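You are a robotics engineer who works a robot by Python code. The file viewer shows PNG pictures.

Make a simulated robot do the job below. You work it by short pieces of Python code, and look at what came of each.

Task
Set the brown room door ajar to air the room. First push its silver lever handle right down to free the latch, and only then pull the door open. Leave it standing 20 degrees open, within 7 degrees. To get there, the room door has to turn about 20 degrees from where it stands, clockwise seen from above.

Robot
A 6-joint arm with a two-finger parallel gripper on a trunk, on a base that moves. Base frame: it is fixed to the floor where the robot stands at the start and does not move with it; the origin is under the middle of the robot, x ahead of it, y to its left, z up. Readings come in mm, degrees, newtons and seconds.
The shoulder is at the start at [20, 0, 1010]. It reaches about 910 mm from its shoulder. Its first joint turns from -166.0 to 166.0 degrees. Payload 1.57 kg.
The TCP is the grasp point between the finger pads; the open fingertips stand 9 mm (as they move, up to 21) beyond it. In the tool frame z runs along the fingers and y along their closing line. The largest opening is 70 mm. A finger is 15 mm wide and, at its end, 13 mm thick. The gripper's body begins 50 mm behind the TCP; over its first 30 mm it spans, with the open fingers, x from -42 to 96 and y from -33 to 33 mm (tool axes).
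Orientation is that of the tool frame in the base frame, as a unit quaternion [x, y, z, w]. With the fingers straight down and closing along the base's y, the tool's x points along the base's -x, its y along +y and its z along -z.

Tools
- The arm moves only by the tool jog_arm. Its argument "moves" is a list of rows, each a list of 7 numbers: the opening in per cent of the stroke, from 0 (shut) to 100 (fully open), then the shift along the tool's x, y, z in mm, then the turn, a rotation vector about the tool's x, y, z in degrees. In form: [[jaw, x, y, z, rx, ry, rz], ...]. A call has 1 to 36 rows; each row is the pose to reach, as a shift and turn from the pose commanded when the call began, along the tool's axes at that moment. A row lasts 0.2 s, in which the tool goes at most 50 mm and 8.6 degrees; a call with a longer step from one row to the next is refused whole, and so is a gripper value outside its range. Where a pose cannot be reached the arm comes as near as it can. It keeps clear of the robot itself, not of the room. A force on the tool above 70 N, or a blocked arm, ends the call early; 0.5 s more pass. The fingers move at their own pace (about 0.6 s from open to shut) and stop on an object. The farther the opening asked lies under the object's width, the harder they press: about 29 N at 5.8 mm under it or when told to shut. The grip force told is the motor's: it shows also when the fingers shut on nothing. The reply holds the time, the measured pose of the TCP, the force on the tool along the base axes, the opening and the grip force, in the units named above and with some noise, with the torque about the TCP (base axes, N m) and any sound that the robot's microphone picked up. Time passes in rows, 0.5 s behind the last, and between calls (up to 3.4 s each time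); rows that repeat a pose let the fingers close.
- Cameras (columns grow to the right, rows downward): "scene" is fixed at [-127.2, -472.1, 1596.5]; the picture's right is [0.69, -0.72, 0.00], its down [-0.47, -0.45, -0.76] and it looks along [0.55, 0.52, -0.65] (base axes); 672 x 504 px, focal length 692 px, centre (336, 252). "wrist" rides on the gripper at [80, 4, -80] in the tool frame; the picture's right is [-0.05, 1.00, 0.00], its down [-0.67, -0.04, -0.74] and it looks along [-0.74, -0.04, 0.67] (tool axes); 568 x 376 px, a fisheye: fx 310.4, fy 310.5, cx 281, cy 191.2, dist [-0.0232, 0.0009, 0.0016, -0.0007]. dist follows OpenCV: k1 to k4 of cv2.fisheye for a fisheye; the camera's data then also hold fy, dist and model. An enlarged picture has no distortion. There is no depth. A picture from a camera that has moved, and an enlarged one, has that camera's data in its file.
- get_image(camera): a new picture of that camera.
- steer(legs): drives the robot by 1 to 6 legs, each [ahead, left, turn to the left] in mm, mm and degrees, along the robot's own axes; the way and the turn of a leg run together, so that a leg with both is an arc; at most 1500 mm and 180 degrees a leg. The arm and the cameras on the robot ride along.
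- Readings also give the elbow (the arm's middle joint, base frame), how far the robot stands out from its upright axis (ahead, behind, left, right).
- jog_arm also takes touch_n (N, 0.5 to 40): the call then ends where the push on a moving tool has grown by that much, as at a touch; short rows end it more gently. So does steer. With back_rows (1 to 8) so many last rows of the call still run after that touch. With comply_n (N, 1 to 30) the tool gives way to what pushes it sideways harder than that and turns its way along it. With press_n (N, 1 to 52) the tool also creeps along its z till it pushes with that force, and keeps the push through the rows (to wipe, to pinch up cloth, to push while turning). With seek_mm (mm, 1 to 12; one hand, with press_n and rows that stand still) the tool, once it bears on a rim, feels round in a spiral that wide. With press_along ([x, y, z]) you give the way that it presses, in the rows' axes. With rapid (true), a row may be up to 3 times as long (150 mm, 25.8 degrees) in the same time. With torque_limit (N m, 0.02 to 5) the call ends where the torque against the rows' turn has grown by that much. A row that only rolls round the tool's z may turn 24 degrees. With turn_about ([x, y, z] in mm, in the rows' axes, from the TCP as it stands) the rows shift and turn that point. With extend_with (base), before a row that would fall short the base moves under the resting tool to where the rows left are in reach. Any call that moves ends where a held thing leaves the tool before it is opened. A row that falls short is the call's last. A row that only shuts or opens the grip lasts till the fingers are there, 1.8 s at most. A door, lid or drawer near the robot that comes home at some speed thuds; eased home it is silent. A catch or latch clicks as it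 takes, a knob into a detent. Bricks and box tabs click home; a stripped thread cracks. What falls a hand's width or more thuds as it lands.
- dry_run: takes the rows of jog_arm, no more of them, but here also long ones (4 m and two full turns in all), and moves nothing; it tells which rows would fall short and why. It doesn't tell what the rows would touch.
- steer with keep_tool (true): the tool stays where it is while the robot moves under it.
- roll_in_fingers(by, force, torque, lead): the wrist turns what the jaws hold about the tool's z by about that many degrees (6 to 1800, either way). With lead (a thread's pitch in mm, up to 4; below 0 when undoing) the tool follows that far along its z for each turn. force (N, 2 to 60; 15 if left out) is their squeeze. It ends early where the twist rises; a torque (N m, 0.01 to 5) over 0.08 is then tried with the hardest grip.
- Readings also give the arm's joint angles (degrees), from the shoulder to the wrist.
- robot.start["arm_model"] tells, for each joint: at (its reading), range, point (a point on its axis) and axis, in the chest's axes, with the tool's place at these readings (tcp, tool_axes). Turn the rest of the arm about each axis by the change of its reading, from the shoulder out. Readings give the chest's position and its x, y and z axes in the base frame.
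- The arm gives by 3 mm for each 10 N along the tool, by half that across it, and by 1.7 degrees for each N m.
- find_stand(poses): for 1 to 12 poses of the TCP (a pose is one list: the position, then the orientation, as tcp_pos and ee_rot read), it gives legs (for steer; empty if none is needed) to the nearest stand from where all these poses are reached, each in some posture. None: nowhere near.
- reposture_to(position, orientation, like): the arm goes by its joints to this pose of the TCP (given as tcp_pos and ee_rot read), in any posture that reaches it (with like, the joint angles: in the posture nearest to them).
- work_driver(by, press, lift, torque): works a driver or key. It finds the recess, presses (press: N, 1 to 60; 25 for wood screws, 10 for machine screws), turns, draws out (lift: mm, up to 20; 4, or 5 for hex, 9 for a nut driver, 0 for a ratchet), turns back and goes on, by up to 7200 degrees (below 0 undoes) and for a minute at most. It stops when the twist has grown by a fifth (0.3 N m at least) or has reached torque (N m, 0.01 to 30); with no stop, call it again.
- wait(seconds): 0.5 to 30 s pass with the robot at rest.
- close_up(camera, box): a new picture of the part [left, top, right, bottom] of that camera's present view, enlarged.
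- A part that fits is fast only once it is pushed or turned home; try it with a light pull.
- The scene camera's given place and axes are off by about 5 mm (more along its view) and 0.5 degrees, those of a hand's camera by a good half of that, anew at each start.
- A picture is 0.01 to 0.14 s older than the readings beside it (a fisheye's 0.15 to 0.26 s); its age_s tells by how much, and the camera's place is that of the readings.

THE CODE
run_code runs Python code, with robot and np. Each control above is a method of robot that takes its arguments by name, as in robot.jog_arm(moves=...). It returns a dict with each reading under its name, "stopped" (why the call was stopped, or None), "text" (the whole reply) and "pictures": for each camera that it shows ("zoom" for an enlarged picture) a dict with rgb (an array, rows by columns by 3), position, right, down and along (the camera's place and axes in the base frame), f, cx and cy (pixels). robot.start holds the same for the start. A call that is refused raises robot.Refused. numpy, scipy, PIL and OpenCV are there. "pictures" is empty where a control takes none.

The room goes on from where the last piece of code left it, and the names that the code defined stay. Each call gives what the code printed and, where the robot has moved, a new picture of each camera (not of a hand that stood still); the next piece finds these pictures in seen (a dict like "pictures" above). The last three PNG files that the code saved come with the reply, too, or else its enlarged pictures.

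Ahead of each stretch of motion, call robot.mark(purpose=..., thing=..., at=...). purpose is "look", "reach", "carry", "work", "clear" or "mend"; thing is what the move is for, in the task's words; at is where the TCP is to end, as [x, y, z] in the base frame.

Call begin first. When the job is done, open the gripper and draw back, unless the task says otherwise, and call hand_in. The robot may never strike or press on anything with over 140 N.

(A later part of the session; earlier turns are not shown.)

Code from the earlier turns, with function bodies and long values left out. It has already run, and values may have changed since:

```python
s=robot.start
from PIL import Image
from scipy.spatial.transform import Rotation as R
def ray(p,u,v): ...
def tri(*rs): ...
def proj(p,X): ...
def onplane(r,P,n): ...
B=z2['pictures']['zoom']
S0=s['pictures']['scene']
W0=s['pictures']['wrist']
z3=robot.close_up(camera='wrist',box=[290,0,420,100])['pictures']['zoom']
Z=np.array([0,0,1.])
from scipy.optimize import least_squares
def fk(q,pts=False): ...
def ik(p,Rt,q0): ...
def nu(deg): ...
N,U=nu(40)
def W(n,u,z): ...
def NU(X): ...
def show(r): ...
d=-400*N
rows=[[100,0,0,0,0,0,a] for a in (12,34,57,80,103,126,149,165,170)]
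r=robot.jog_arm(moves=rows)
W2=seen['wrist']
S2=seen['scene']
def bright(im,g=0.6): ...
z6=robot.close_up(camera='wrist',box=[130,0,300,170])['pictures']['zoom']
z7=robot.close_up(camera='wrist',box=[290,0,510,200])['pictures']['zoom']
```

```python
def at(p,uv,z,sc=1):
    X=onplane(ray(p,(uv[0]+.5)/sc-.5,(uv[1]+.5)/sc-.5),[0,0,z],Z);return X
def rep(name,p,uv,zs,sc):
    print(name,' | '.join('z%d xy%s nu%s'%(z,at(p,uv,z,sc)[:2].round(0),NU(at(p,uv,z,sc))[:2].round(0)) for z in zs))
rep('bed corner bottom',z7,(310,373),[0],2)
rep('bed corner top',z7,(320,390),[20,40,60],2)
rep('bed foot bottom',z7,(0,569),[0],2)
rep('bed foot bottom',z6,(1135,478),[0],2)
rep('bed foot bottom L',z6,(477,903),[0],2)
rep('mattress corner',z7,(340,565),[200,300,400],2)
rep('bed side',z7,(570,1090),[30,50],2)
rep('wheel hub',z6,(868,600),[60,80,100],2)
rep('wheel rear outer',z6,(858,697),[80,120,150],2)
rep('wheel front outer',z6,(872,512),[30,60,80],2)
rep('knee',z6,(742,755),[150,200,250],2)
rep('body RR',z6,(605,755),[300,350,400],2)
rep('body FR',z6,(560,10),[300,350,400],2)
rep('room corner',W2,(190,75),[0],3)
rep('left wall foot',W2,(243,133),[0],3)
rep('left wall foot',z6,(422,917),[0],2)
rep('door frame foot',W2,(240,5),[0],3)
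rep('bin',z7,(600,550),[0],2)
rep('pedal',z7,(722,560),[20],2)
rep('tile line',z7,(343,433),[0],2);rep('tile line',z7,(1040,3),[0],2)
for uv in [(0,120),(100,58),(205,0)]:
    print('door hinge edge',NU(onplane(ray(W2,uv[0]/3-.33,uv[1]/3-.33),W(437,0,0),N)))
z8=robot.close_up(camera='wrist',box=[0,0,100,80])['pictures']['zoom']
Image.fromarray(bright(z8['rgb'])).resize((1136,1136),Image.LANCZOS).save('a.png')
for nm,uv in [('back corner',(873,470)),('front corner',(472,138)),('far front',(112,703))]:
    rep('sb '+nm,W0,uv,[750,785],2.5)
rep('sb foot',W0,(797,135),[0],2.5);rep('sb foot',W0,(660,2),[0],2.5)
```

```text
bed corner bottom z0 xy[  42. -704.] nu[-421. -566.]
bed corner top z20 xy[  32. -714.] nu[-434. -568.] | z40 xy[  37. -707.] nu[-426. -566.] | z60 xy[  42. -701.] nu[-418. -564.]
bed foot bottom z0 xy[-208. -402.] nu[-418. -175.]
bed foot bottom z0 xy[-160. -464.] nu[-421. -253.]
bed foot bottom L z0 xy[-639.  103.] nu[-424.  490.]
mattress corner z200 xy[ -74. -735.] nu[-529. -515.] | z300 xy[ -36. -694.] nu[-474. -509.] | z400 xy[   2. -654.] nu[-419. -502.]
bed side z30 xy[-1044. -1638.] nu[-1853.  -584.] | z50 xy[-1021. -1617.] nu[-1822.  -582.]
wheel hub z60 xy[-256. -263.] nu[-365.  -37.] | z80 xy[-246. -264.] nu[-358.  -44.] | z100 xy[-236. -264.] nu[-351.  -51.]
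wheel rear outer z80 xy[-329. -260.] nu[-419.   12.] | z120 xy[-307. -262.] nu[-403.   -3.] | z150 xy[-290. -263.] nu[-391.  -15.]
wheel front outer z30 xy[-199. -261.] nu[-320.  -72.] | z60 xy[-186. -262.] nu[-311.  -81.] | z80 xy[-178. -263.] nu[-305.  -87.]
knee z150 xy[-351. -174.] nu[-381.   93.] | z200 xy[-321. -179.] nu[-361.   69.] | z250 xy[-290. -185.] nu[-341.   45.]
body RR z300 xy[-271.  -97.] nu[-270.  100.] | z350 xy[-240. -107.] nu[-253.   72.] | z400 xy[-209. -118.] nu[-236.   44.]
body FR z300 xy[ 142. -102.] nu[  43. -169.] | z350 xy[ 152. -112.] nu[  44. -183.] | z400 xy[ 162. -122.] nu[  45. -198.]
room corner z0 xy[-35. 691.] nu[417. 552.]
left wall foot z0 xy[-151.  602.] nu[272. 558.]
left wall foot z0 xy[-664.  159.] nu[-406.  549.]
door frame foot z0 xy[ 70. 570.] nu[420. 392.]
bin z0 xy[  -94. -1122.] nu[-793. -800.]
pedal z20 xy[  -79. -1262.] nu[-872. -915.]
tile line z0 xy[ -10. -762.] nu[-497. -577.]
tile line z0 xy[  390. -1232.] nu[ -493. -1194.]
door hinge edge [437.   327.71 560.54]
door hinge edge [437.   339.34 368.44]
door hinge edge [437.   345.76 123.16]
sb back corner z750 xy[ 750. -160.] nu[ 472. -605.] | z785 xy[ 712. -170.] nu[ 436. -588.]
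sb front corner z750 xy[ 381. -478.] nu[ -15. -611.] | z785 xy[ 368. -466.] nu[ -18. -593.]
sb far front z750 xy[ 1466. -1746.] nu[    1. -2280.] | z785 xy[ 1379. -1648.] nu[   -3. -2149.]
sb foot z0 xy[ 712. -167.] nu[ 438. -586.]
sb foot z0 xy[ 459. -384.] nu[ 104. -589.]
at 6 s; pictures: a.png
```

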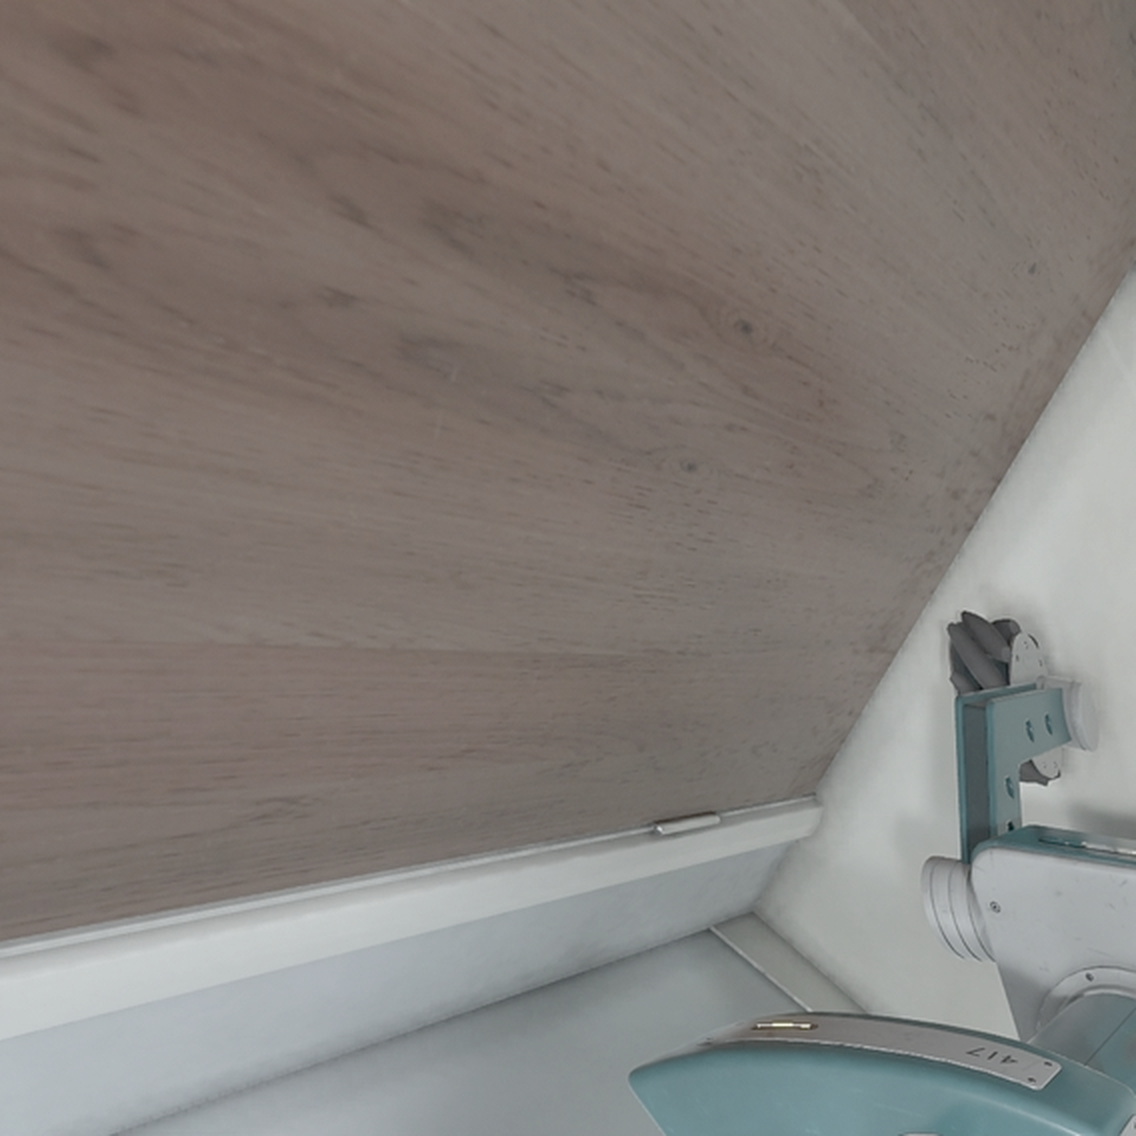

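```python
rep('FL wheel front outer',z8,(948,627),[60,76,100],2)
rep('FL knee',z8,(957,697),[120,150,200,250],2)
rep('door foot',z8,(817,790),[0,8],2);rep('door foot',z8,(1135,262),[0,8],2)
rep('frame foot',z8,(822,803),[0],2);rep('frame foot',z8,(815,832),[0],2)
rep('corner',z8,(752,912),[0],2)
for nn in (410,420,430): print('hinge',NU(onplane(ray(z8,688/2,825/2),W(nn,0,0),N)))
rep('mast',S2,(5,470),[843],1);rep('chest edge',S2,(215,440),[843],1);rep('chest edge',S2,(256,503),[843],1)
rep('chest',W2,(78,240),[843],3);rep('chest',W2,(440,225),[843],3)
def chest_frame(bn,bu,hd): return W(bn,bu,1009.),R.from_euler('z',hd,degrees=True).as_matrix()
for sgn in (1,):
  Rg=np.column_stack([sgn*U,np.cross(N,sgn*U),N])
  for bn,bu in [(-130,120),(-110,100),(-130,140)]:
    ch,Rc=chest_frame(bn,bu,-50);G=W(365,-315,1030);piv=W(365,-390,1030);H=W(420,340,0)
    print('sgn',sgn,'base',bn,bu)
    q=[0,40,0,90,-50,-60,110]
    for name,lev,op,back in [('pre',0,0,110),('grasp',0,0,0),('down',45,0,0),('pull',45,4,0),('up',0,8,0),('open',0,20,0),('clear',0,20,50),('clear',0,20,90)]:
        Rl=R.from_rotvec(-N*np.radians(lev)).as_matrix();Ro=R.from_rotvec(-Z*np.radians(op)).as_matrix()
        p=H+Ro@(piv+Rl@(G-piv)-H);Rt=Ro@Rl@Rg;p=p-back*Rt[:,2]
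        q,e=ik(Rc.T@(p-ch),Rc.T@Rt,q);print('  ',name,NU(p),q.round(0),e)
```

```text
FL wheel front outer z60 xy[306. 257.] nu[400.   0.] | z76 xy[307. 250.] nu[395.  -6.] | z100 xy[307. 238.] nu[388. -15.]
FL knee z120 xy[253. 240.] nu[348.  21.] | z150 xy[256. 226.] nu[341.   9.] | z200 xy[259. 202.] nu[328. -12.] | z250 xy[262. 178.] nu[316. -32.]
door foot z0 xy[129. 524.] nu[436. 318.] | z8 xy[130. 519.] nu[433. 314.]
door foot z0 xy[567.  13.] nu[ 443. -355.] | z8 xy[566.  11.] nu[ 440. -355.]
frame foot z0 xy[116. 524.] nu[426. 327.]
frame foot z0 xy[ 82. 551.] nu[417. 370.]
corner z0 xy[-30. 699.] nu[426. 555.]
hinge [410.   287.24 299.25]
hinge [420.   308.21 271.57]
hinge [430.   329.18 243.89]
mast z843 xy[-69. 141.] nu[ 38. 152.]
chest edge z843 xy[135. -11.] nu[ 96. -95.]
chest edge z843 xy[ 114. -113.] nu[  14. -160.]
chest z843 xy[114. 154.] nu[186.  45.]
chest z843 xy[ 110. -115.] nu[  10. -159.]
sgn 1 base -130 120
   pre [ 255. -315. 1030.] [-25.  31.   0. 113. -69. -76. 123.] 0.0
   grasp [ 365. -315. 1030.] [-36.  38.   0. 101. -61. -67. 125.] 0.0
   down [ 365.   -336.97  976.97] [-35.  45.   0.  97. -61. -70.  77.] 0.0
   pull [ 317.91 -331.48  976.97] [-32.  41.   0. 106. -59. -72.  72.] 0.0
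   up [ 274.38 -300.97 1030.  ] [-30.  29.   0. 119. -57. -71. 117.] 0.0
   open [ 144.29 -256.69 1030.  ] [-18.  16.   0. 142. -54. -77. 108.] 0.0
   clear [  97.31 -239.59 1030.  ] [-10.  14.   0. 147. -62. -80. 107.] 0.0
   clear [  59.72 -225.91 1030.  ] [ -2.  13.   0. 147. -72. -83. 109.] 11.3
sgn 1 base -110 100
   pre [ 255. -315. 1030.] [-24.  29.   0. 119. -70. -77. 121.] 0.0
   grasp [ 365. -315. 1030.] [-36.  34.   0. 107. -61. -69. 123.] 0.0
   down [ 365.   -336.97  976.97] [-34.  42.   0. 103. -61. -72.  74.] 0.0
   pull [ 317.91 -331.48  976.97] [-31.  38.   0. 112. -59. -74.  70.] 0.0
   up [ 274.38 -300.97 1030.  ] [-29.  26.   0. 124. -57. -72. 115.] 0.0
   open [ 144.29 -256.69 1030.  ] [-15.  14.   0. 146. -56. -79. 107.] 0.0
   clear [  97.31 -239.59 1030.  ] [ -5.  13.   0. 147. -69. -82. 109.] 15.2
   clear [  59.72 -225.91 1030.  ] [  3.  13.   0. 147. -79. -86. 110.] 25.7
sgn 1 base -130 140
   pre [ 255. -315. 1030.] [-24.  33.   0. 110. -70. -76. 125.] 0.0
   grasp [ 365. -315. 1030.] [-35.  39.   0.  98. -63. -67. 127.] 0.0
   down [ 365.   -336.97  976.97] [-34.  47.   0.  93. -63. -69.  80.] 0.0
   pull [ 317.91 -331.48  976.97] [-30.  43.   0. 103. -61. -71.  75.] 0.0
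   up [ 274.38 -300.97 1030.  ] [-29.  30.   0. 115. -59. -70. 119.] 0.0
   open [ 144.29 -256.69 1030.  ] [-17.  18.   0. 138. -56. -76. 109.] 0.0
   clear [  97.31 -239.59 1030.  ] [ -9.  15.   0. 143. -63. -80. 109.] 0.0
   clear [  59.72 -225.91 1030.  ] [ -2.  14.   0. 146. -69. -83. 109.] 0.0
at 6 s; pictures: none, as the robot has not moved
```

```python
def legs_for(x0,way):
    p=np.array(x0[:2],float);h=x0[2];out=[]
    for (n_,u_,h2) in way:
        p2=W(n_,u_,0)[:2];th=np.radians(h2-h);a=np.radians(h)
        c=np.array([[np.cos(a),np.sin(a)],[-np.sin(a),np.cos(a)]])@(p2-p)
        V=np.eye(2) if abs(th)<1e-6 else np.array([[np.sin(th),-(1-np.cos(th))],[1-np.cos(th),np.sin(th)]])/th
        v=np.linalg.solve(V,c);out.append([round(float(v[0]),1),round(float(v[1]),1),round(float(h2-h),1)]);p=p2;h=h2
    return out
L=legs_for([-7.3,-6.4,0],[(2,55,-23),(-128,138,-50)]);print(L)
e=W(-128,138,0)+R.from_euler('z',-50,degrees=True).apply([260,-305,1184])
robot.mark(purpose='reach',thing='silver lever handle: a stand outside the room door\'s swing',at=e.round(0).tolist())
r=robot.steer(legs=L);print(r['text']);print(NU(np.array(r['chest position'])))
```

```text
[[-36.2, 43.8, -23.0], [-112.1, -108.0, -27.0]]
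clock: 12.7
tcp_pos: [-245.9, -372.8, 1184.9]
ee_rot: [0.939, -0.345, 0.001, -0.001]
ft_force: [0.5, 0.5, -1.1]
wrist_torque: [0.02, 0.03, 0.02]
grip_width: 69.7
finger_force: 0.1
joint angles: [51.6, -1.6, 0.0, 97.0, 0.1, 84.7, 118.1]
elbow: [-169.2, -22.0, 1374.6]
robot x, y, heading: [-177.4, 22.3, -50.7]
stands out: [372.0, 374.0, 331.0, 359.0]
chest position: [-177.0, 22.2, 1009.0]
chest axes: [[0.6361, -0.7716, -0.0005], [0.7716, 0.6361, 0.0002], [0.0002, -0.0005, 1.0]]
stops so far: 2
stopped in leg 2: the robot was blocked (the scanner: something stands in the base's way); the commanded pose is now the measured one
[-121.32  130.78 1009.  ]
at 13 s; pictures: scene, wrist
```

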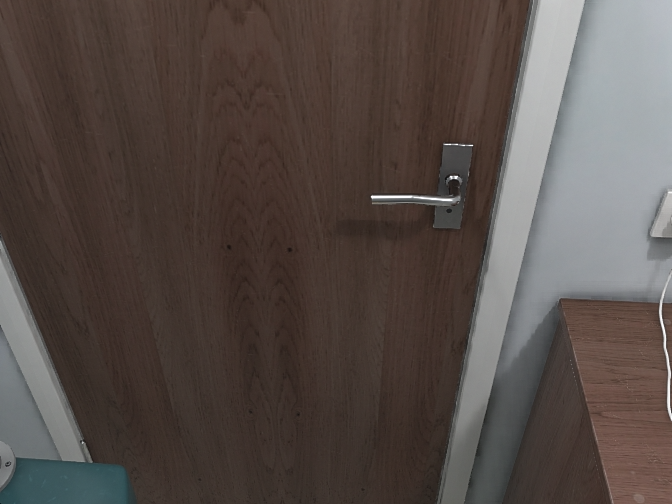

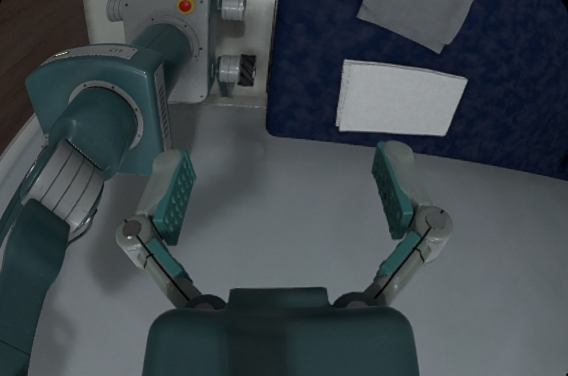

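```python
S3=seen['scene'];W3=seen['wrist'];r3=r
A2=robot.close_up(camera='scene',box=[360,135,500,240])['pictures']['zoom']
A3=robot.close_up(camera='scene',box=[30,390,142,474])['pictures']['zoom']
z9=robot.close_up(camera='wrist',box=[160,0,300,140])['pictures']['zoom']
def chest(r): return np.array(r['chest position']),np.array(r['chest axes']).T
ch,Rc=chest(r)
Rg=np.column_stack([U,np.cross(N,U),N])
pre=W(265,-315,1030)
qp,e=ik(Rc.T@(pre-ch),Rc.T@Rg,[0,40,0,90,-50,-60,110]);print(qp,e)
q0=np.array(r['joint angles'])
for t in np.linspace(0,1,11):
    p,Rt,o=fk(q0+(qp-q0)*t,True)
    print(round(t,1),NU(ch+Rc@p).round(0),'cam',NU(ch+Rc@(p+Rt@[110,0,-90])).round(0),'wrist',NU(ch+Rc@o[5]).round(0))
```

```text
[-25.09  32.4    0.   111.19 -69.78 -75.7  123.84] 0.0
0.0 [-427. -127. 1186.] cam [-408. -235. 1276.] wrist [-427. -127. 1377.]
0.1 [-448. -192. 1159.] cam [-394. -291. 1245.] wrist [-407. -180. 1345.]
0.2 [-450. -267. 1139.] cam [-360. -345. 1217.] wrist [-376. -230. 1311.]
0.3 [-424. -349. 1124.] cam [-307. -394. 1192.] wrist [-336. -274. 1277.]
0.4 [-366. -428. 1113.] cam [-235. -429. 1167.] wrist [-287. -311. 1242.]
0.5 [-278. -491. 1102.] cam [-149. -446. 1142.] wrist [-231. -338. 1206.]
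0.6 [-164. -528. 1088.] cam [ -58. -437. 1116.] wrist [-171. -356. 1170.]
0.7 [ -37. -528. 1073.] cam [  29. -403. 1091.] wrist [-108. -362. 1135.]
0.8 [  87. -489. 1057.] cam [ 101. -348. 1067.] wrist [ -45. -357. 1099.]
0.9 [ 192. -414. 1041.] cam [ 151. -278. 1047.] wrist [  16. -341. 1064.]
1.0 [ 265. -315. 1030.] cam [ 175. -205. 1030.] wrist [  74. -315. 1030.]
at 13 s; pictures: 016_zoom.png, 017_zoom.png, 018_zoom.png
```

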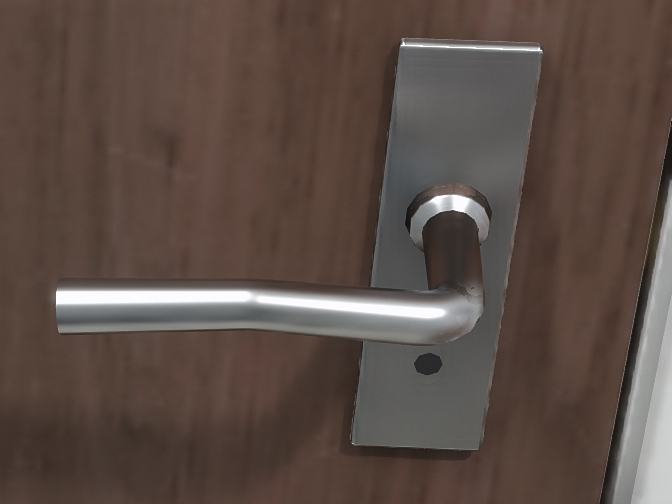

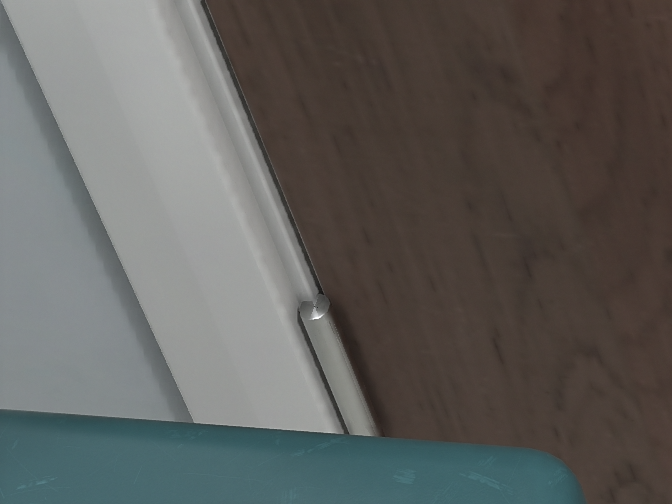

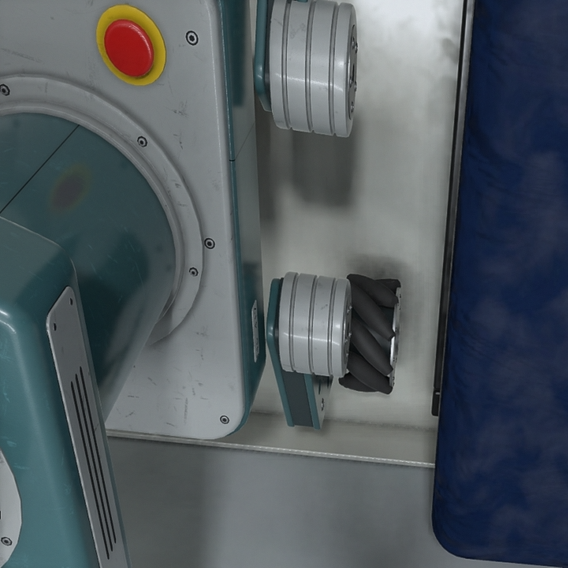

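```python
print('hinge',NU(tri(ray(A3,314,307),ray(z8,655/2,829/2))[0]),tri(ray(A3,314,307),ray(z8,655/2,829/2))[1])
robot.mark(purpose='reach',thing='silver lever handle',at=pre.round(0).tolist())
try:
    r=robot.reposture_to(position=pre.tolist(),orientation=R.from_matrix(Rg).as_quat().tolist(),like=qp.tolist())
    print(r['text'])
except robot.Refused as ex: print('refused',ex)
```

```text
hinge [429.63 322.25 301.92] [2.7, 2.7]
clock: 18.1
tcp_pos: [406.2, -71.9, 1031.2]
ee_rot: [0.297, 0.643, 0.64, 0.298]
ft_force: [0.1, 0.2, 0.5]
wrist_torque: [-0.01, -0.03, 0.02]
grip_width: 69.7
finger_force: 0.0
joint angles: [-25.0, 32.0, 0.0, 111.2, -70.2, -75.6, 124.2]
elbow: [35.6, -90.4, 1297.4]
robot x, y, heading: [-177.4, 22.3, -50.7]
stands out: [501.0, 375.0, 400.0, 334.0]
chest position: [-175.5, 22.9, 1009.0]
chest axes: [[0.6361, -0.7716, -0.0013], [0.7716, 0.6361, -0.0017], [0.0021, 0.0001, 1.0]]
stops so far: 2
at 18 s; pictures: scene, wrist
```

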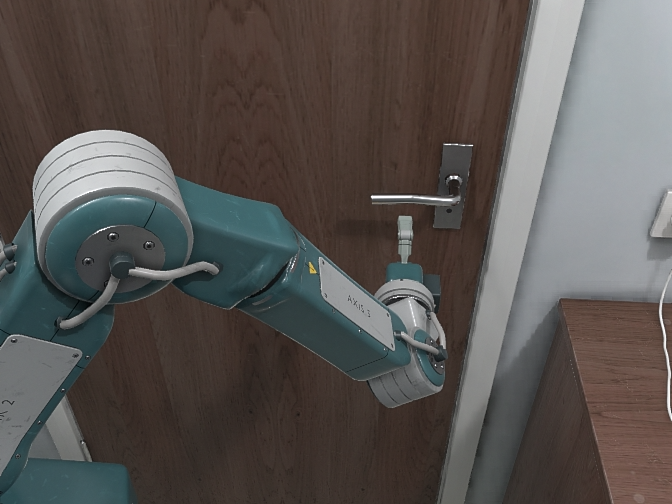

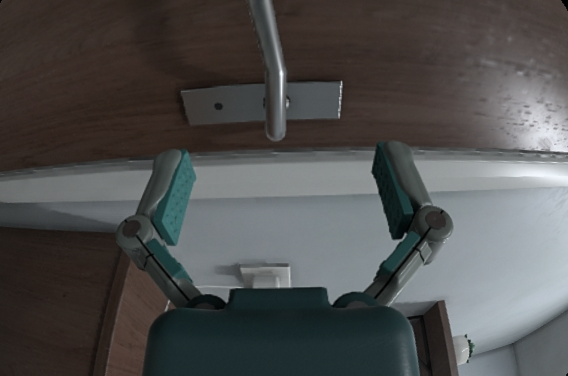

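```python
W4=seen['wrist'];S4=seen['scene'];r4=r
C=robot.close_up(camera='wrist',box=[170,0,350,180])['pictures']['zoom']
Image.fromarray(bright(C['rgb'])).resize((1136,1136),Image.LANCZOS).save('a.png')
Image.fromarray(bright(B['rgb'],.8)).resize((1136,1136),Image.LANCZOS).save('b.png')
Image.fromarray(bright(A2['rgb'],.8)).resize((1344,1008),Image.LANCZOS).save('c.png')
print(NU(C['position']))
```

```text
[ 183.64 -235.42 1037.2 ]
at 18 s; pictures: a.png, b.png, c.png
```

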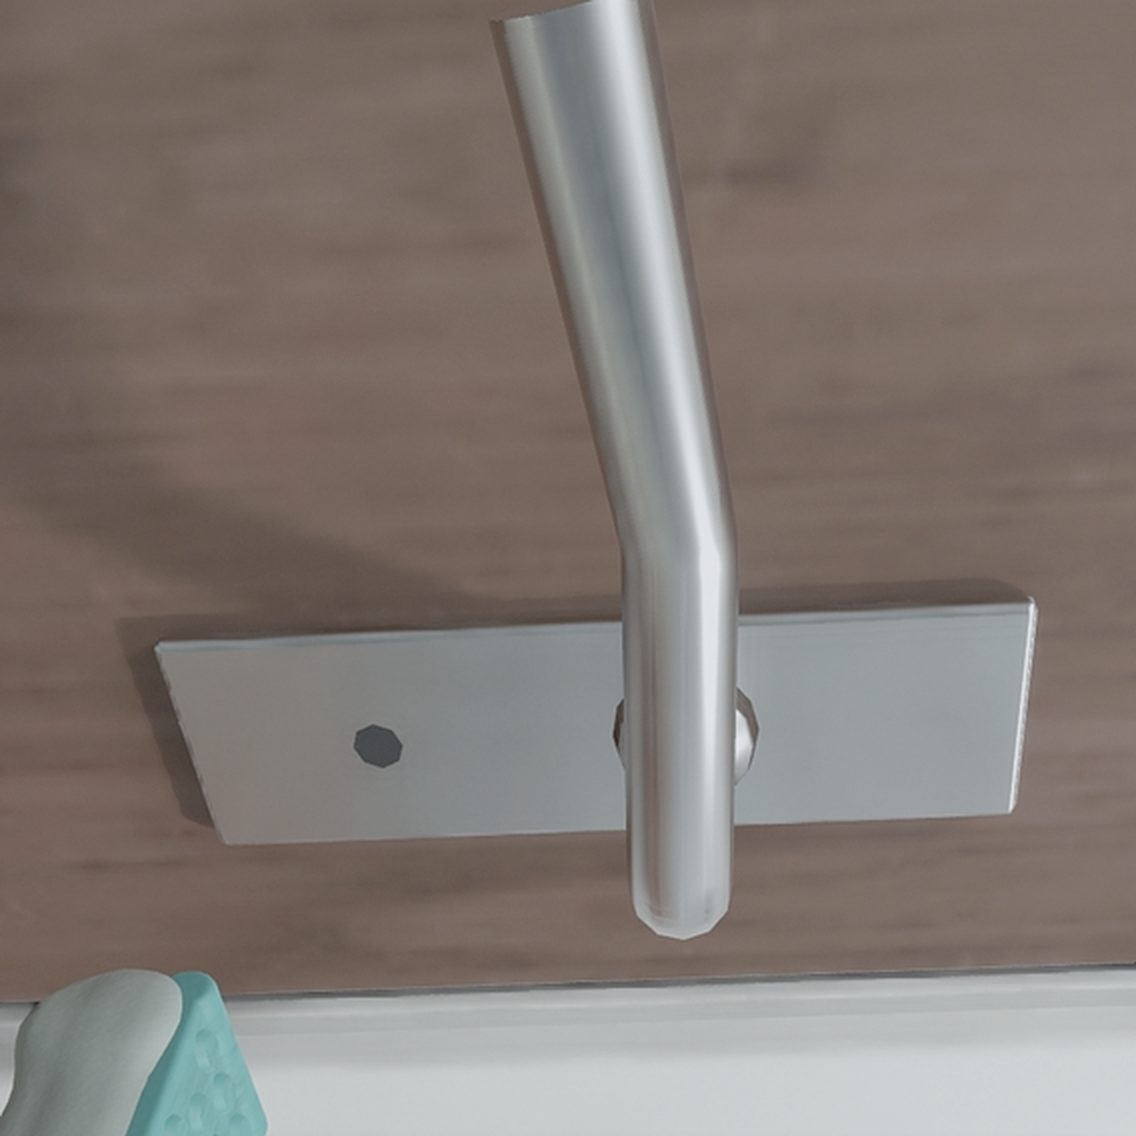

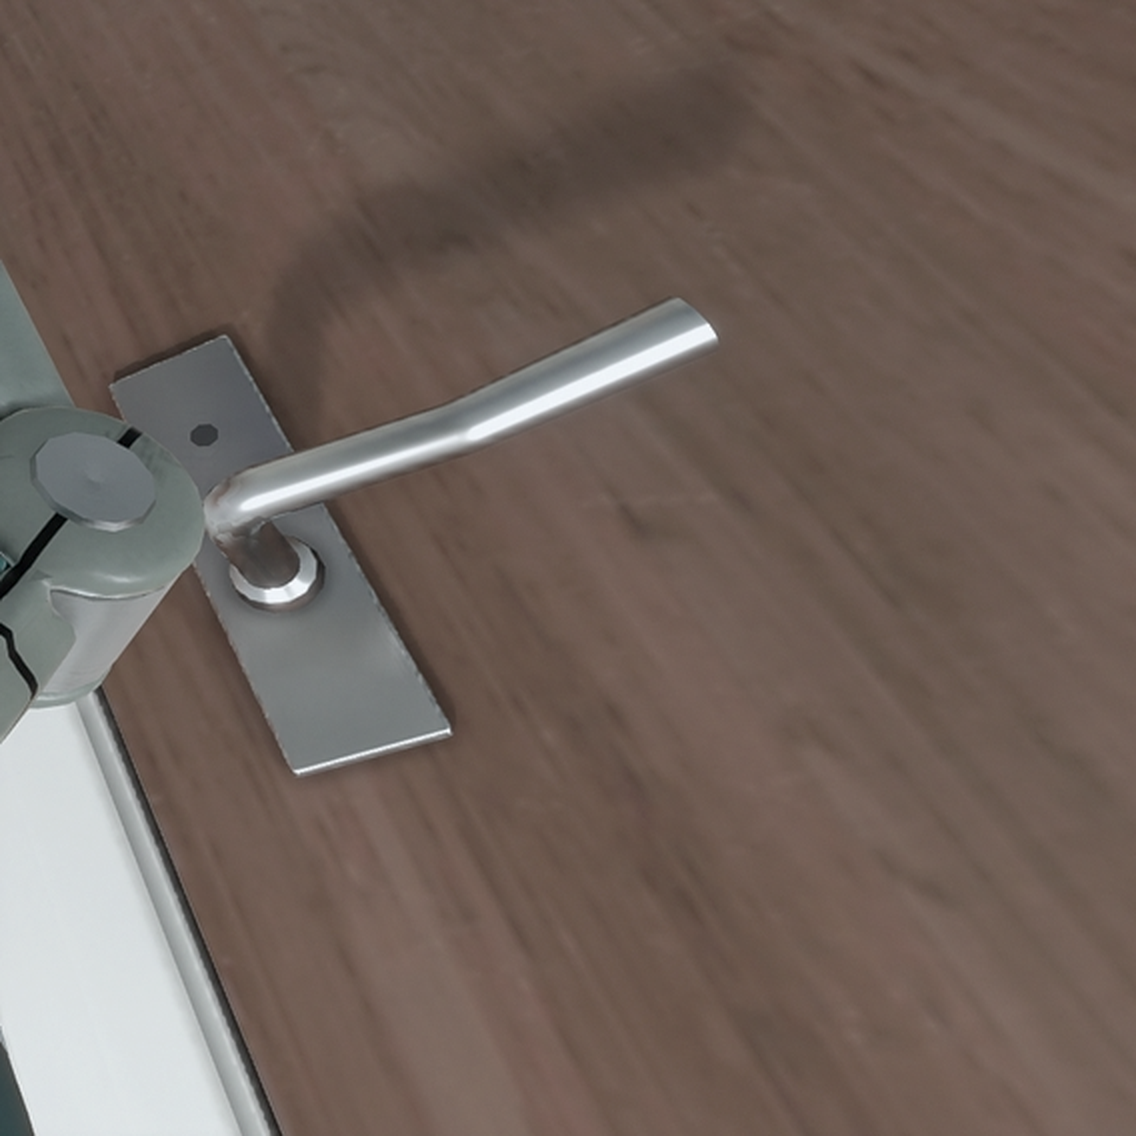

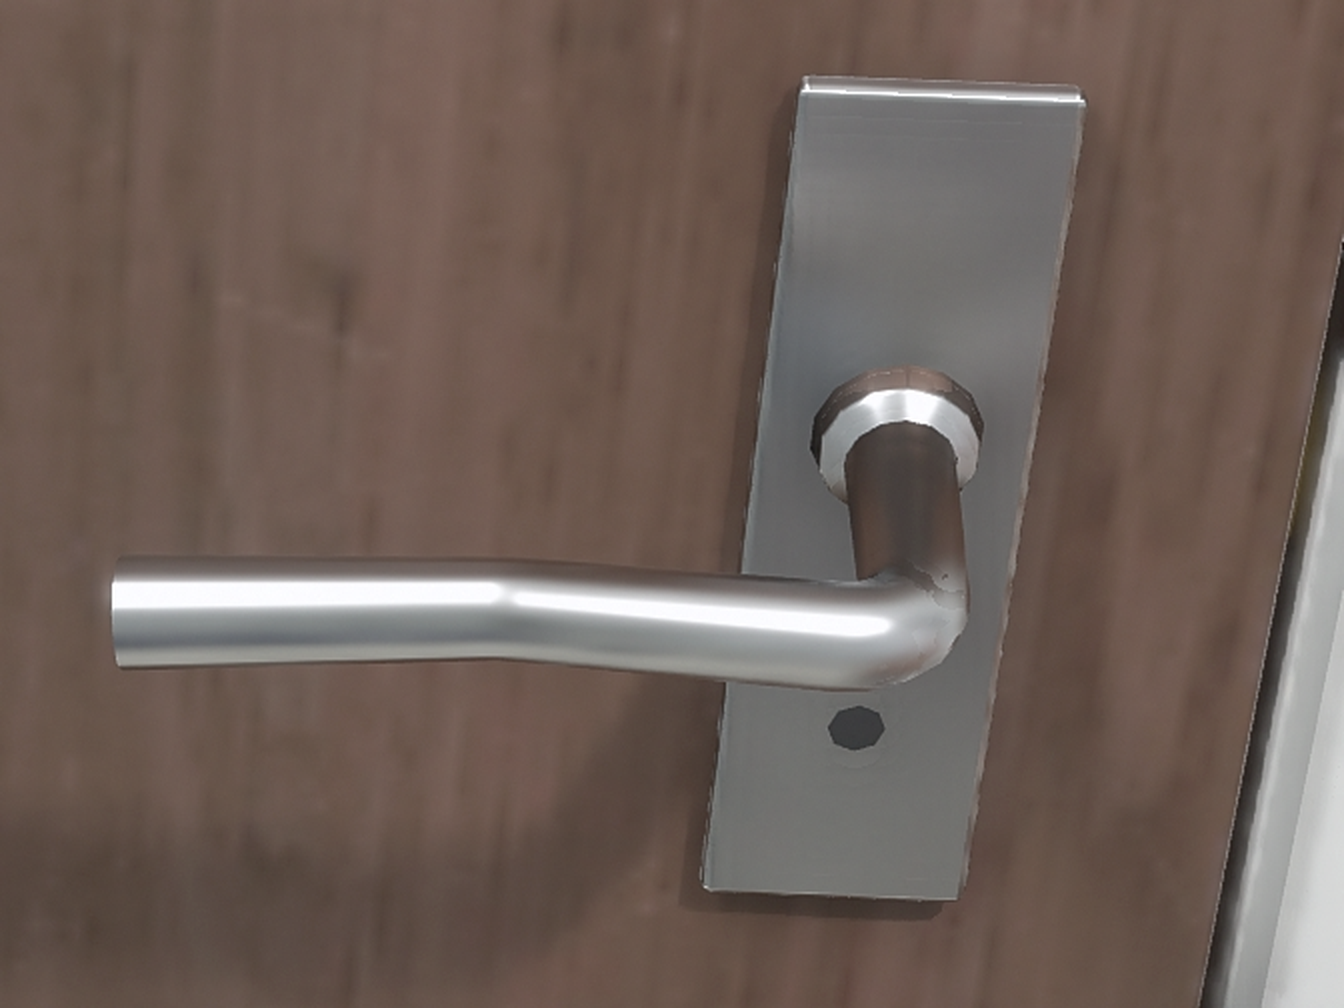

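```python
h2=lambda uv:((uv[0]+.5)/2-.5,(uv[1]+.5)/2-.5)
obs={'key':[(C,h2((378,746))),(B,h2((204,435))),(A2,h2((856,728)))],
'bl':[(C,h2((156,646))),(B,h2((227,335))),(A2,h2((704,890)))],
'br':[(C,h2((224,845))),(B,h2((110,385))),(A2,h2((958,900)))],
'tl':[(C,h2((1035,601))),(B,h2((451,731))),(A2,h2((802,92)))],
'tr':[(C,h2((1013,813))),(B,h2((296,773))),(A2,h2((1085,102)))],
'bend':[(C,h2((679,535))),(B,h2((462,427))),(A2,h2((505,609)))],
'tip':[(C,h2((571,6))),(B,h2((698,320))),(A2,h2((116,612)))],
'rose':[(C,h2((686,735))),(B,h2((277,573))),(A2,h2((897,436)))],
'mark':[(C,h2((768,170))),(B,h2((630,518))),(A2,h2((342,305)))],
'hinge':[(z8,h2((655,829))),(A3,(314,307))],
'knotA':[(z8,h2((744,327))),(S0,(297.75,414.25)),(W0,(1119/2.5-.3,72/2.5-.3))],
'knotB':[(z8,h2((690,465))),(S0,(250.75,412))],
'knotC':[(S0,(289.25,249.25)),(W0,(1341/2.5-.3,286/2.5-.3))],
}
names=list(obs)
def isscene(p): return abs(p['position'][2]-1596.5)<.2
def adj(p,x):
    d=x[0:6] if isscene(p) else x[6:12]
    M=np.column_stack([p['right'],p['down'],p['along']]);M2=M@R.from_rotvec(np.radians(d[3:])).as_matrix()
    q=dict(p);q['position']=p['position']+M@d[:3];q['right'],q['down'],q['along']=M2.T;return q
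X0=[tri(*[ray(p,*uv) for p,uv in obs[k]])[0] for k in names]
def res(x):
    out=list(x[:12]/np.array([4,4,7,.4,.4,.4,2,2,3,.25,.25,.25]))
    for i,k in enumerate(names):
        X=x[12+3*i:15+3*i]
        for p,uv in obs[k]:
            o,d=ray(adj(p,x),*uv);L_=np.linalg.norm(X-o)
            sg=(0.7 if isscene(p) else 0.6+0.002*L_)*(1.5 if k in('bend','tip','rose','mark') else 1)
            out+=list(np.cross(X-o,d)/sg)
        if k in('knotA','knotB','knotC','mark'): out.append((X@N-x[-1])/2)
    for p,uv in [(z3,(209,265)),(z3,(510,1)),(z8,h2((817,790))),(z8,h2((1135,262)))]:
        out.append((onplane(ray(adj(p,x),*uv),[0,0,8],Z)@N-x[-1])/4)
    return np.array(out)
sol=least_squares(res,np.r_[np.zeros(12),np.concatenate(X0),437]);cal=sol.x
print(cal[:12],cal[-1],sol.cost)
PP={}
for i,k in enumerate(names):
    PP[k]=cal[12+3*i:15+3*i];print(k,NU(PP[k]),'raw',NU(X0[i]))
print('dia',np.linalg.norm(PP['bend']-C['position'])*np.linalg.norm(ray(C,*h2((621,540)))[1]-ray(C,*h2((737,535)))[1]))
print('corner',NU(onplane(ray(adj(A2,cal),*h2((870,636))),PP['bend'],Z)))
```

```text
[-2.37 -1.35  0.36 -0.06 -0.2  -0.51 -0.87  0.48  3.61 -0.1  -0.25  0.03] 437.04669362922897 4.469433660892932
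key [ 432.96 -390.65  966.84] raw [ 432.71 -390.6   967.68]
bl [ 433.92 -370.3   932.59] raw [ 433.57 -369.89  933.58]
br [ 433.55 -410.51  933.1 ] raw [ 433.65 -410.48  933.55]
tl [ 433.36 -370.12 1081.34] raw [ 431.99 -369.93 1083.21]
tr [ 433.12 -410.77 1081.58] raw [ 431.76 -410.62 1083.24]
bend [ 379.92 -330.66 1025.81] raw [ 378.55 -330.07 1027.52]
tip [ 383.59 -275.23 1018.93] raw [ 380.11 -274.72 1021.39]
rose [ 432.47 -390.66 1022.28] raw [ 431.41 -390.51 1023.57]
mark [ 436.92 -306.36 1038.65] raw [ 434.07 -305.98 1040.73]
hinge [432.13 331.68 291.64] raw [430.3  322.74 301.07]
knotA [ 437.13 -145.58  431.  ] raw [ 436.78 -146.03  432.46]
knotB [437.35 -49.41 428.64] raw [438.52 -53.95 430.27]
knotC [ 437.3  -145.92  871.17] raw [ 395.35 -158.25  906.76]
dia 14.88623315926977
corner [ 377.06 -383.2  1025.81]
at 18 s; pictures: none, as the robot has not moved
```

```python
def pose(r): return np.array(r['tcp_pos'],float),R.from_quat(r['ee_rot']).as_matrix()
def row(cur,p,Rt,jaw):
    p0,R0_=cur
    return [float(jaw)]+[float(v) for v in R0_.T@(p-p0)]+[float(v) for v in np.degrees(R.from_matrix(R0_.T@Rt).as_rotvec())]
def st(r):
    p,Rt=pose(r)
    print('stopped',r['stopped'],'| tcp nu',NU(p),'heading',round(np.degrees(np.arctan2(Rt[1,2],Rt[0,2]))-40,1),'roll',round(np.degrees(np.arcsin(-Rt[2,0])),1))
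    print('F nu',NU(np.array(r['ft_force'])),'T nu',NU(np.array(r['wrist_torque'])),'grip',r['grip_width'],r['finger_force'])
PIV=W(381,-390.5,1023);H=W(431,328,0);G=W(381,-303,1023.3)
rl=lambda a:R.from_rotvec(-N*np.radians(a)).as_matrix()
ro=lambda a:R.from_rotvec(-Z*np.radians(a)).as_matrix()
RG0=rl(5)@Rg
cur=(pre,Rg)
rows=[]
for t,j in zip([.1,.32,.58,.8,.94,1],[90,78,66,60,60,60]):
    t2=min(1,t*1.5)
    a=NU(pre);b=NU(G)
    rows.append(row(cur,W(a[0]+(b[0]-a[0])*t,a[1]+(b[1]-a[1])*t2,a[2]+(b[2]-a[2])*t2),rl(5*t2)@Rg,j))
rows.append(row(cur,G,RG0,0))
robot.mark(purpose='reach',thing='silver lever handle',at=G.round(0).tolist())
r=robot.jog_arm(moves=rows);print(r['text']);st(r);cur=(G,RG0)
```

```text
clock: 20.5
tcp_pos: [485.9, 12.6, 1019.4]
ee_rot: [0.271, 0.657, 0.623, 0.327]
ft_force: [-3.4, -1.6, -4.7]
wrist_torque: [-0.3, -0.07, 0.02]
grip_width: 16.0
finger_force: 28.6
joint angles: [-37.3, 38.1, 0.0, 101.3, -60.5, -66.7, 119.2]
elbow: [83.1, -50.9, 1269.6]
joints allow a turn about the tool's z of: [50.0, -290.0]
robot x, y, heading: [-177.5, 22.3, -50.7]
stands out: [486.0, 375.0, 527.0, 334.0]
chest position: [-175.4, 23.3, 1008.9]
chest axes: [[0.6361, -0.7716, -0.0016], [0.7716, 0.6361, -0.0024], [0.0029, 0.0003, 1.0]]
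stops so far: 2
stopped None | tcp nu [ 380.32 -302.68 1019.4 ] heading -0.1 roll 5.3
F nu [-3.63  0.96 -4.7 ] T nu [-0.27  0.14  0.02] grip 16.0 28.6
at 21 s; pictures: scene, wrist
```

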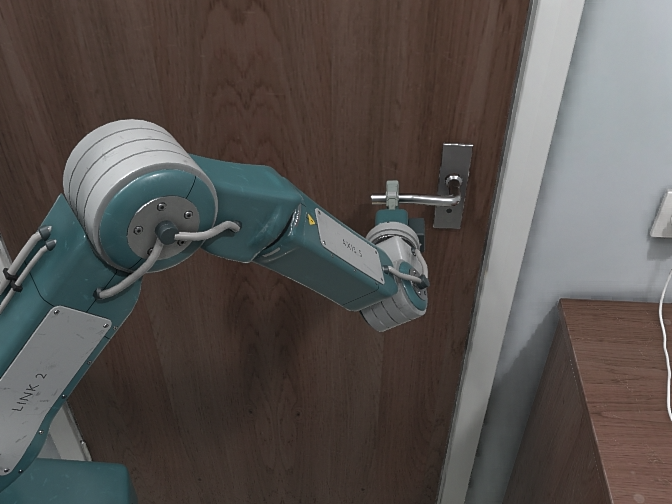

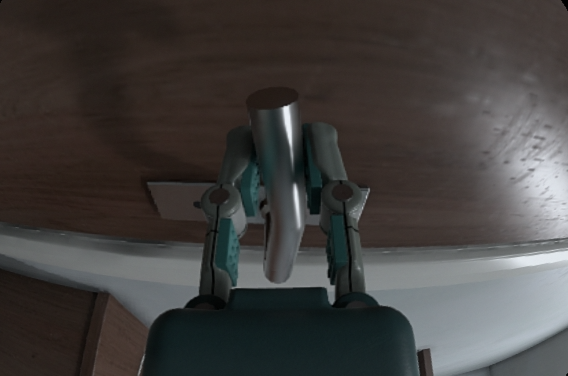

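```python
Wg=seen['wrist'];rg=r
PIV=W(381,-390.5,1022)
def hand(lev,op):
    return H+ro(op)@(PIV+rl(lev)@(G-PIV)-H),ro(op)@rl(lev)@RG0
robot.mark(purpose='work',thing='silver lever handle: push it right down',at=hand(42,0)[0].round(0).tolist())
rows=[row(cur,*hand(a,0),0) for a in (3,8,14,20,24)]
r=robot.jog_arm(moves=rows);print(r['text']);st(r);cur=hand(24,0);print(NU(cur[0]))
```

```text
clock: 21.9
tcp_pos: [489.1, 8.0, 990.3]
ee_rot: [0.127, 0.693, 0.548, 0.45]
ft_force: [-6.2, 1.4, 0.1]
wrist_torque: [0.22, -0.02, 0.0]
grip_width: 15.0
finger_force: 28.6
joint angles: [-36.9, 42.6, 0.0, 99.8, -59.6, -69.2, 92.7]
elbow: [100.8, -58.9, 1248.1]
joints allow a turn about the tool's z of: [80.0, -260.0]
robot x, y, heading: [-177.5, 22.4, -50.7]
stands out: [492.0, 375.0, 527.0, 334.0]
chest position: [-176.1, 23.4, 1008.0]
chest axes: [[0.6362, -0.7716, -0.0011], [0.7716, 0.6362, -0.0015], [0.0018, 0.0001, 1.0]]
stops so far: 2
stopped None | tcp nu [ 379.81 -308.26  990.3 ] heading 0.2 roll 29.0
F nu [-3.85  5.06  0.1 ] T nu [ 0.16 -0.16  0.  ] grip 15.0 28.6
[ 381.   -310.04  987.6 ]
at 22 s; pictures: scene, wrist
```

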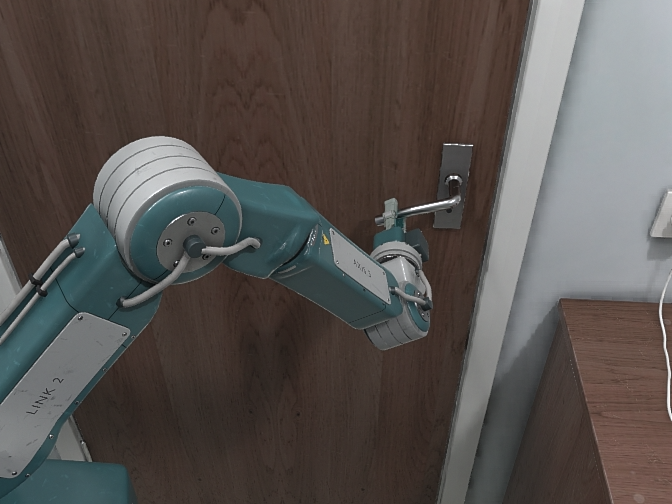

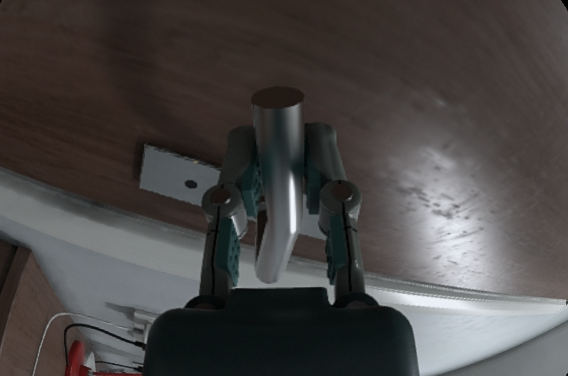

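```python
rows=[row(cur,*hand(a,0),0) for a in np.arange(26.5,66,2.5)]
r=robot.jog_arm(moves=rows,touch_n=10);print(r['text']);st(r)
def lev_of(r,op=0):
    p=H+ro(-op)@(np.array(r['tcp_pos'])-H);d=NU(p)-NU(PIV)
    F=np.array(r['ft_force']);T=np.array(r['wrist_torque'])
    M=(T+np.cross(ro(op)@(p-PIV)/1000,F))@(ro(op)@N)
    print('lever angle',round(np.degrees(np.arctan2(-d[2],d[1])),1),'radius',round(np.hypot(d[1],d[2]),1),'moment',round(M,2))
lev_of(r)
```

```text
clock: 24.4
tcp_pos: [498.0, -2.1, 964.8]
ee_rot: [0.006, 0.705, 0.466, 0.534]
ft_force: [-1.9, 2.1, 0.6]
wrist_torque: [0.2, 0.05, 0.17]
grip_width: 15.8
finger_force: 28.8
joint angles: [-35.9, 46.7, 0.0, 96.6, -60.6, -70.3, 72.8]
elbow: [114.0, -62.3, 1233.6]
joints allow a turn about the tool's z of: [100.0, -240.0]
robot x, y, heading: [-177.3, 22.3, -50.7]
stands out: [507.0, 375.0, 528.0, 334.0]
chest position: [-175.8, 23.1, 1008.5]
chest axes: [[0.6359, -0.7717, -0.0012], [0.7717, 0.6359, -0.0021], [0.0024, 0.0004, 1.0]]
stops so far: 2
stopped in row 10: the force on the tool changed by as much as was asked; the commanded pose now lies on the row's line, as far along as the tool got
stopped stopped in row 10: the force on the tool changed by as much as was asked; the commanded pose now lies on the row's line, as far along as the tool got | tcp nu [ 380.14 -321.72  964.8 ] heading 0.6 roll 48.4
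F nu [-0.11  2.83  0.6 ] T nu [ 0.19 -0.09  0.17] grip 15.8 28.8
lever angle 39.7 radius 89.5 moment 0.39
at 24 s; pictures: scene, wrist
```

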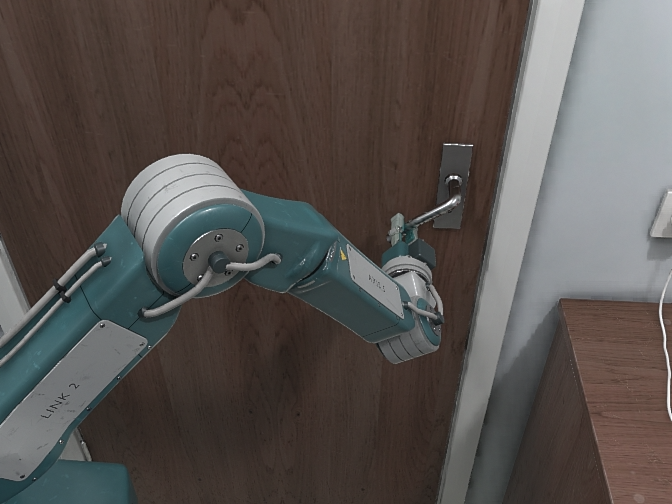

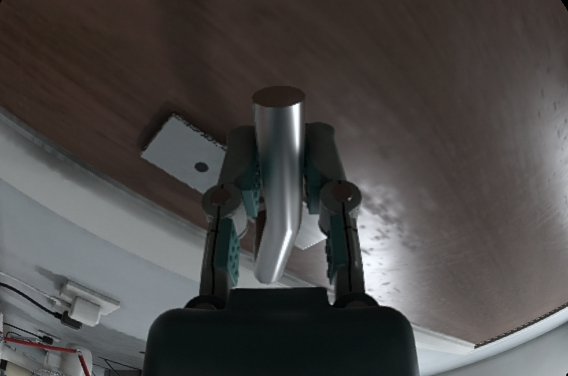

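```python
cur=hand(42,0)
robot.mark(purpose='work',thing='brown room door: pull it open with the lever held down',at=hand(45,5)[0].round(0).tolist())
rows=[row(cur,*hand(l,o),0) for l,o in [(45,0),(45,.15),(45,.5),(45,1),(45,2),(45,3),(45,4),(44,5)]]
r=robot.jog_arm(moves=rows,touch_n=22);print(r['text']);st(r);lev_of(r,5)
if r['stopped'] is None: cur=hand(44,5);print(NU(cur[0]))
```

```text
clock: 27.6
tcp_pos: [451.7, -33.9, 962.4]
ee_rot: [0.025, 0.703, 0.434, 0.563]
ft_force: [-3.6, 5.7, 5.2]
wrist_torque: [0.25, 0.13, 0.12]
grip_width: 15.8
finger_force: 28.9
joint angles: [-32.2, 42.0, 0.0, 107.5, -57.5, -73.3, 64.9]
elbow: [90.2, -79.7, 1251.9]
joints allow a turn about the tool's z of: [100.0, -230.0]
robot x, y, heading: [-177.4, 22.3, -50.7]
stands out: [489.0, 375.0, 473.0, 334.0]
chest position: [-176.2, 23.2, 1008.5]
chest axes: [[0.636, -0.7717, -0.0008], [0.7717, 0.636, -0.0019], [0.002, 0.0006, 1.0]]
stops so far: 2
stopped None | tcp nu [ 324.23 -316.32  962.4 ] heading -4.4 roll 50.3
F nu [0.91 6.68 5.2 ] T nu [ 0.28 -0.06  0.12] grip 15.8 28.9
lever angle 41.5 radius 89.9 moment 1.03
[ 324.13 -319.81  962.15]
at 28 s; pictures: scene, wrist
```

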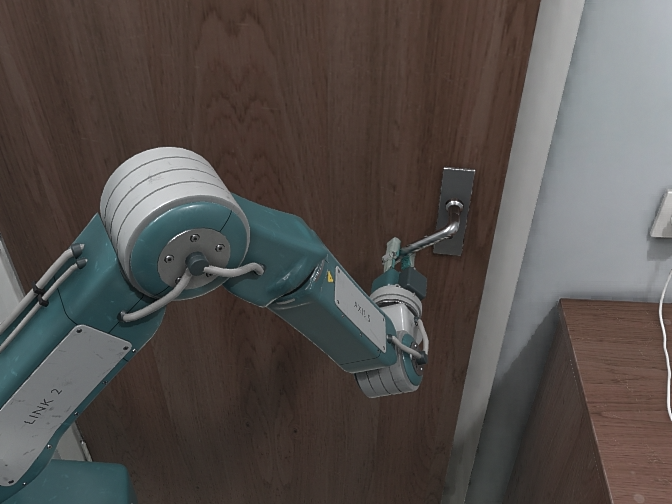

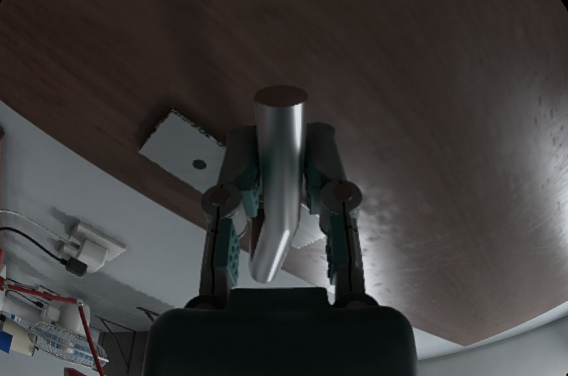

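```python
def hand2(lev,op,t):
    p,Rt=hand(lev,op);return p+t*(ro(op)@W(0,1,-1.5)),Rt
ss=lambda t:(1-np.cos(np.pi*np.clip(t,0,1)))/2
rows=[]
for t in np.linspace(0,1,19)[1:]:
    rows.append(row(cur,*hand2(44*(1-ss((t-.1)/.8)),5+15*ss(t),ss(t)),0))
d=robot.dry_run(moves=rows);print(d['text'])
end=hand2(0,20,1)
robot.mark(purpose='work',thing='brown room door: pull it to 20 degrees open',at=end[0].round(0).tolist())
r=robot.jog_arm(moves=rows);print(r['text']);st(r);lev_of(r,20)
if r['stopped'] is None: cur=end;print(NU(cur[0]))
```

```text
every row is in reach
clock: 31.5
tcp_pos: [286.0, -82.8, 1020.5]
ee_rot: [0.363, 0.599, 0.556, 0.446]
ft_force: [1.5, -5.8, 2.6]
wrist_torque: [-0.46, -0.13, -0.1]
grip_width: 15.8
finger_force: 29.1
joint angles: [-20.7, 18.7, 0.0, 141.0, -51.4, -78.1, 98.2]
elbow: [-34.8, -70.9, 1341.6]
joints allow a turn about the tool's z of: [70.0, -270.0]
robot x, y, heading: [-177.4, 22.4, -50.7]
stands out: [397.0, 375.0, 331.0, 334.0]
chest position: [-176.8, 23.1, 1008.2]
chest axes: [[0.6361, -0.7716, -0.0011], [0.7716, 0.6361, -0.0009], [0.0014, -0.0003, 1.0]]
heard: thud
stops so far: 2
stopped None | tcp nu [ 165.87 -247.27 1020.5 ] heading -20.0 roll 7.5
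F nu [-2.58 -5.41  2.6 ] T nu [-0.44  0.2  -0.1 ] grip 15.8 29.1
lever angle 1.0 radius 87.3 moment -0.26
[ 168.54 -246.91 1021.8 ]
at 32 s; pictures: scene, wrist
```

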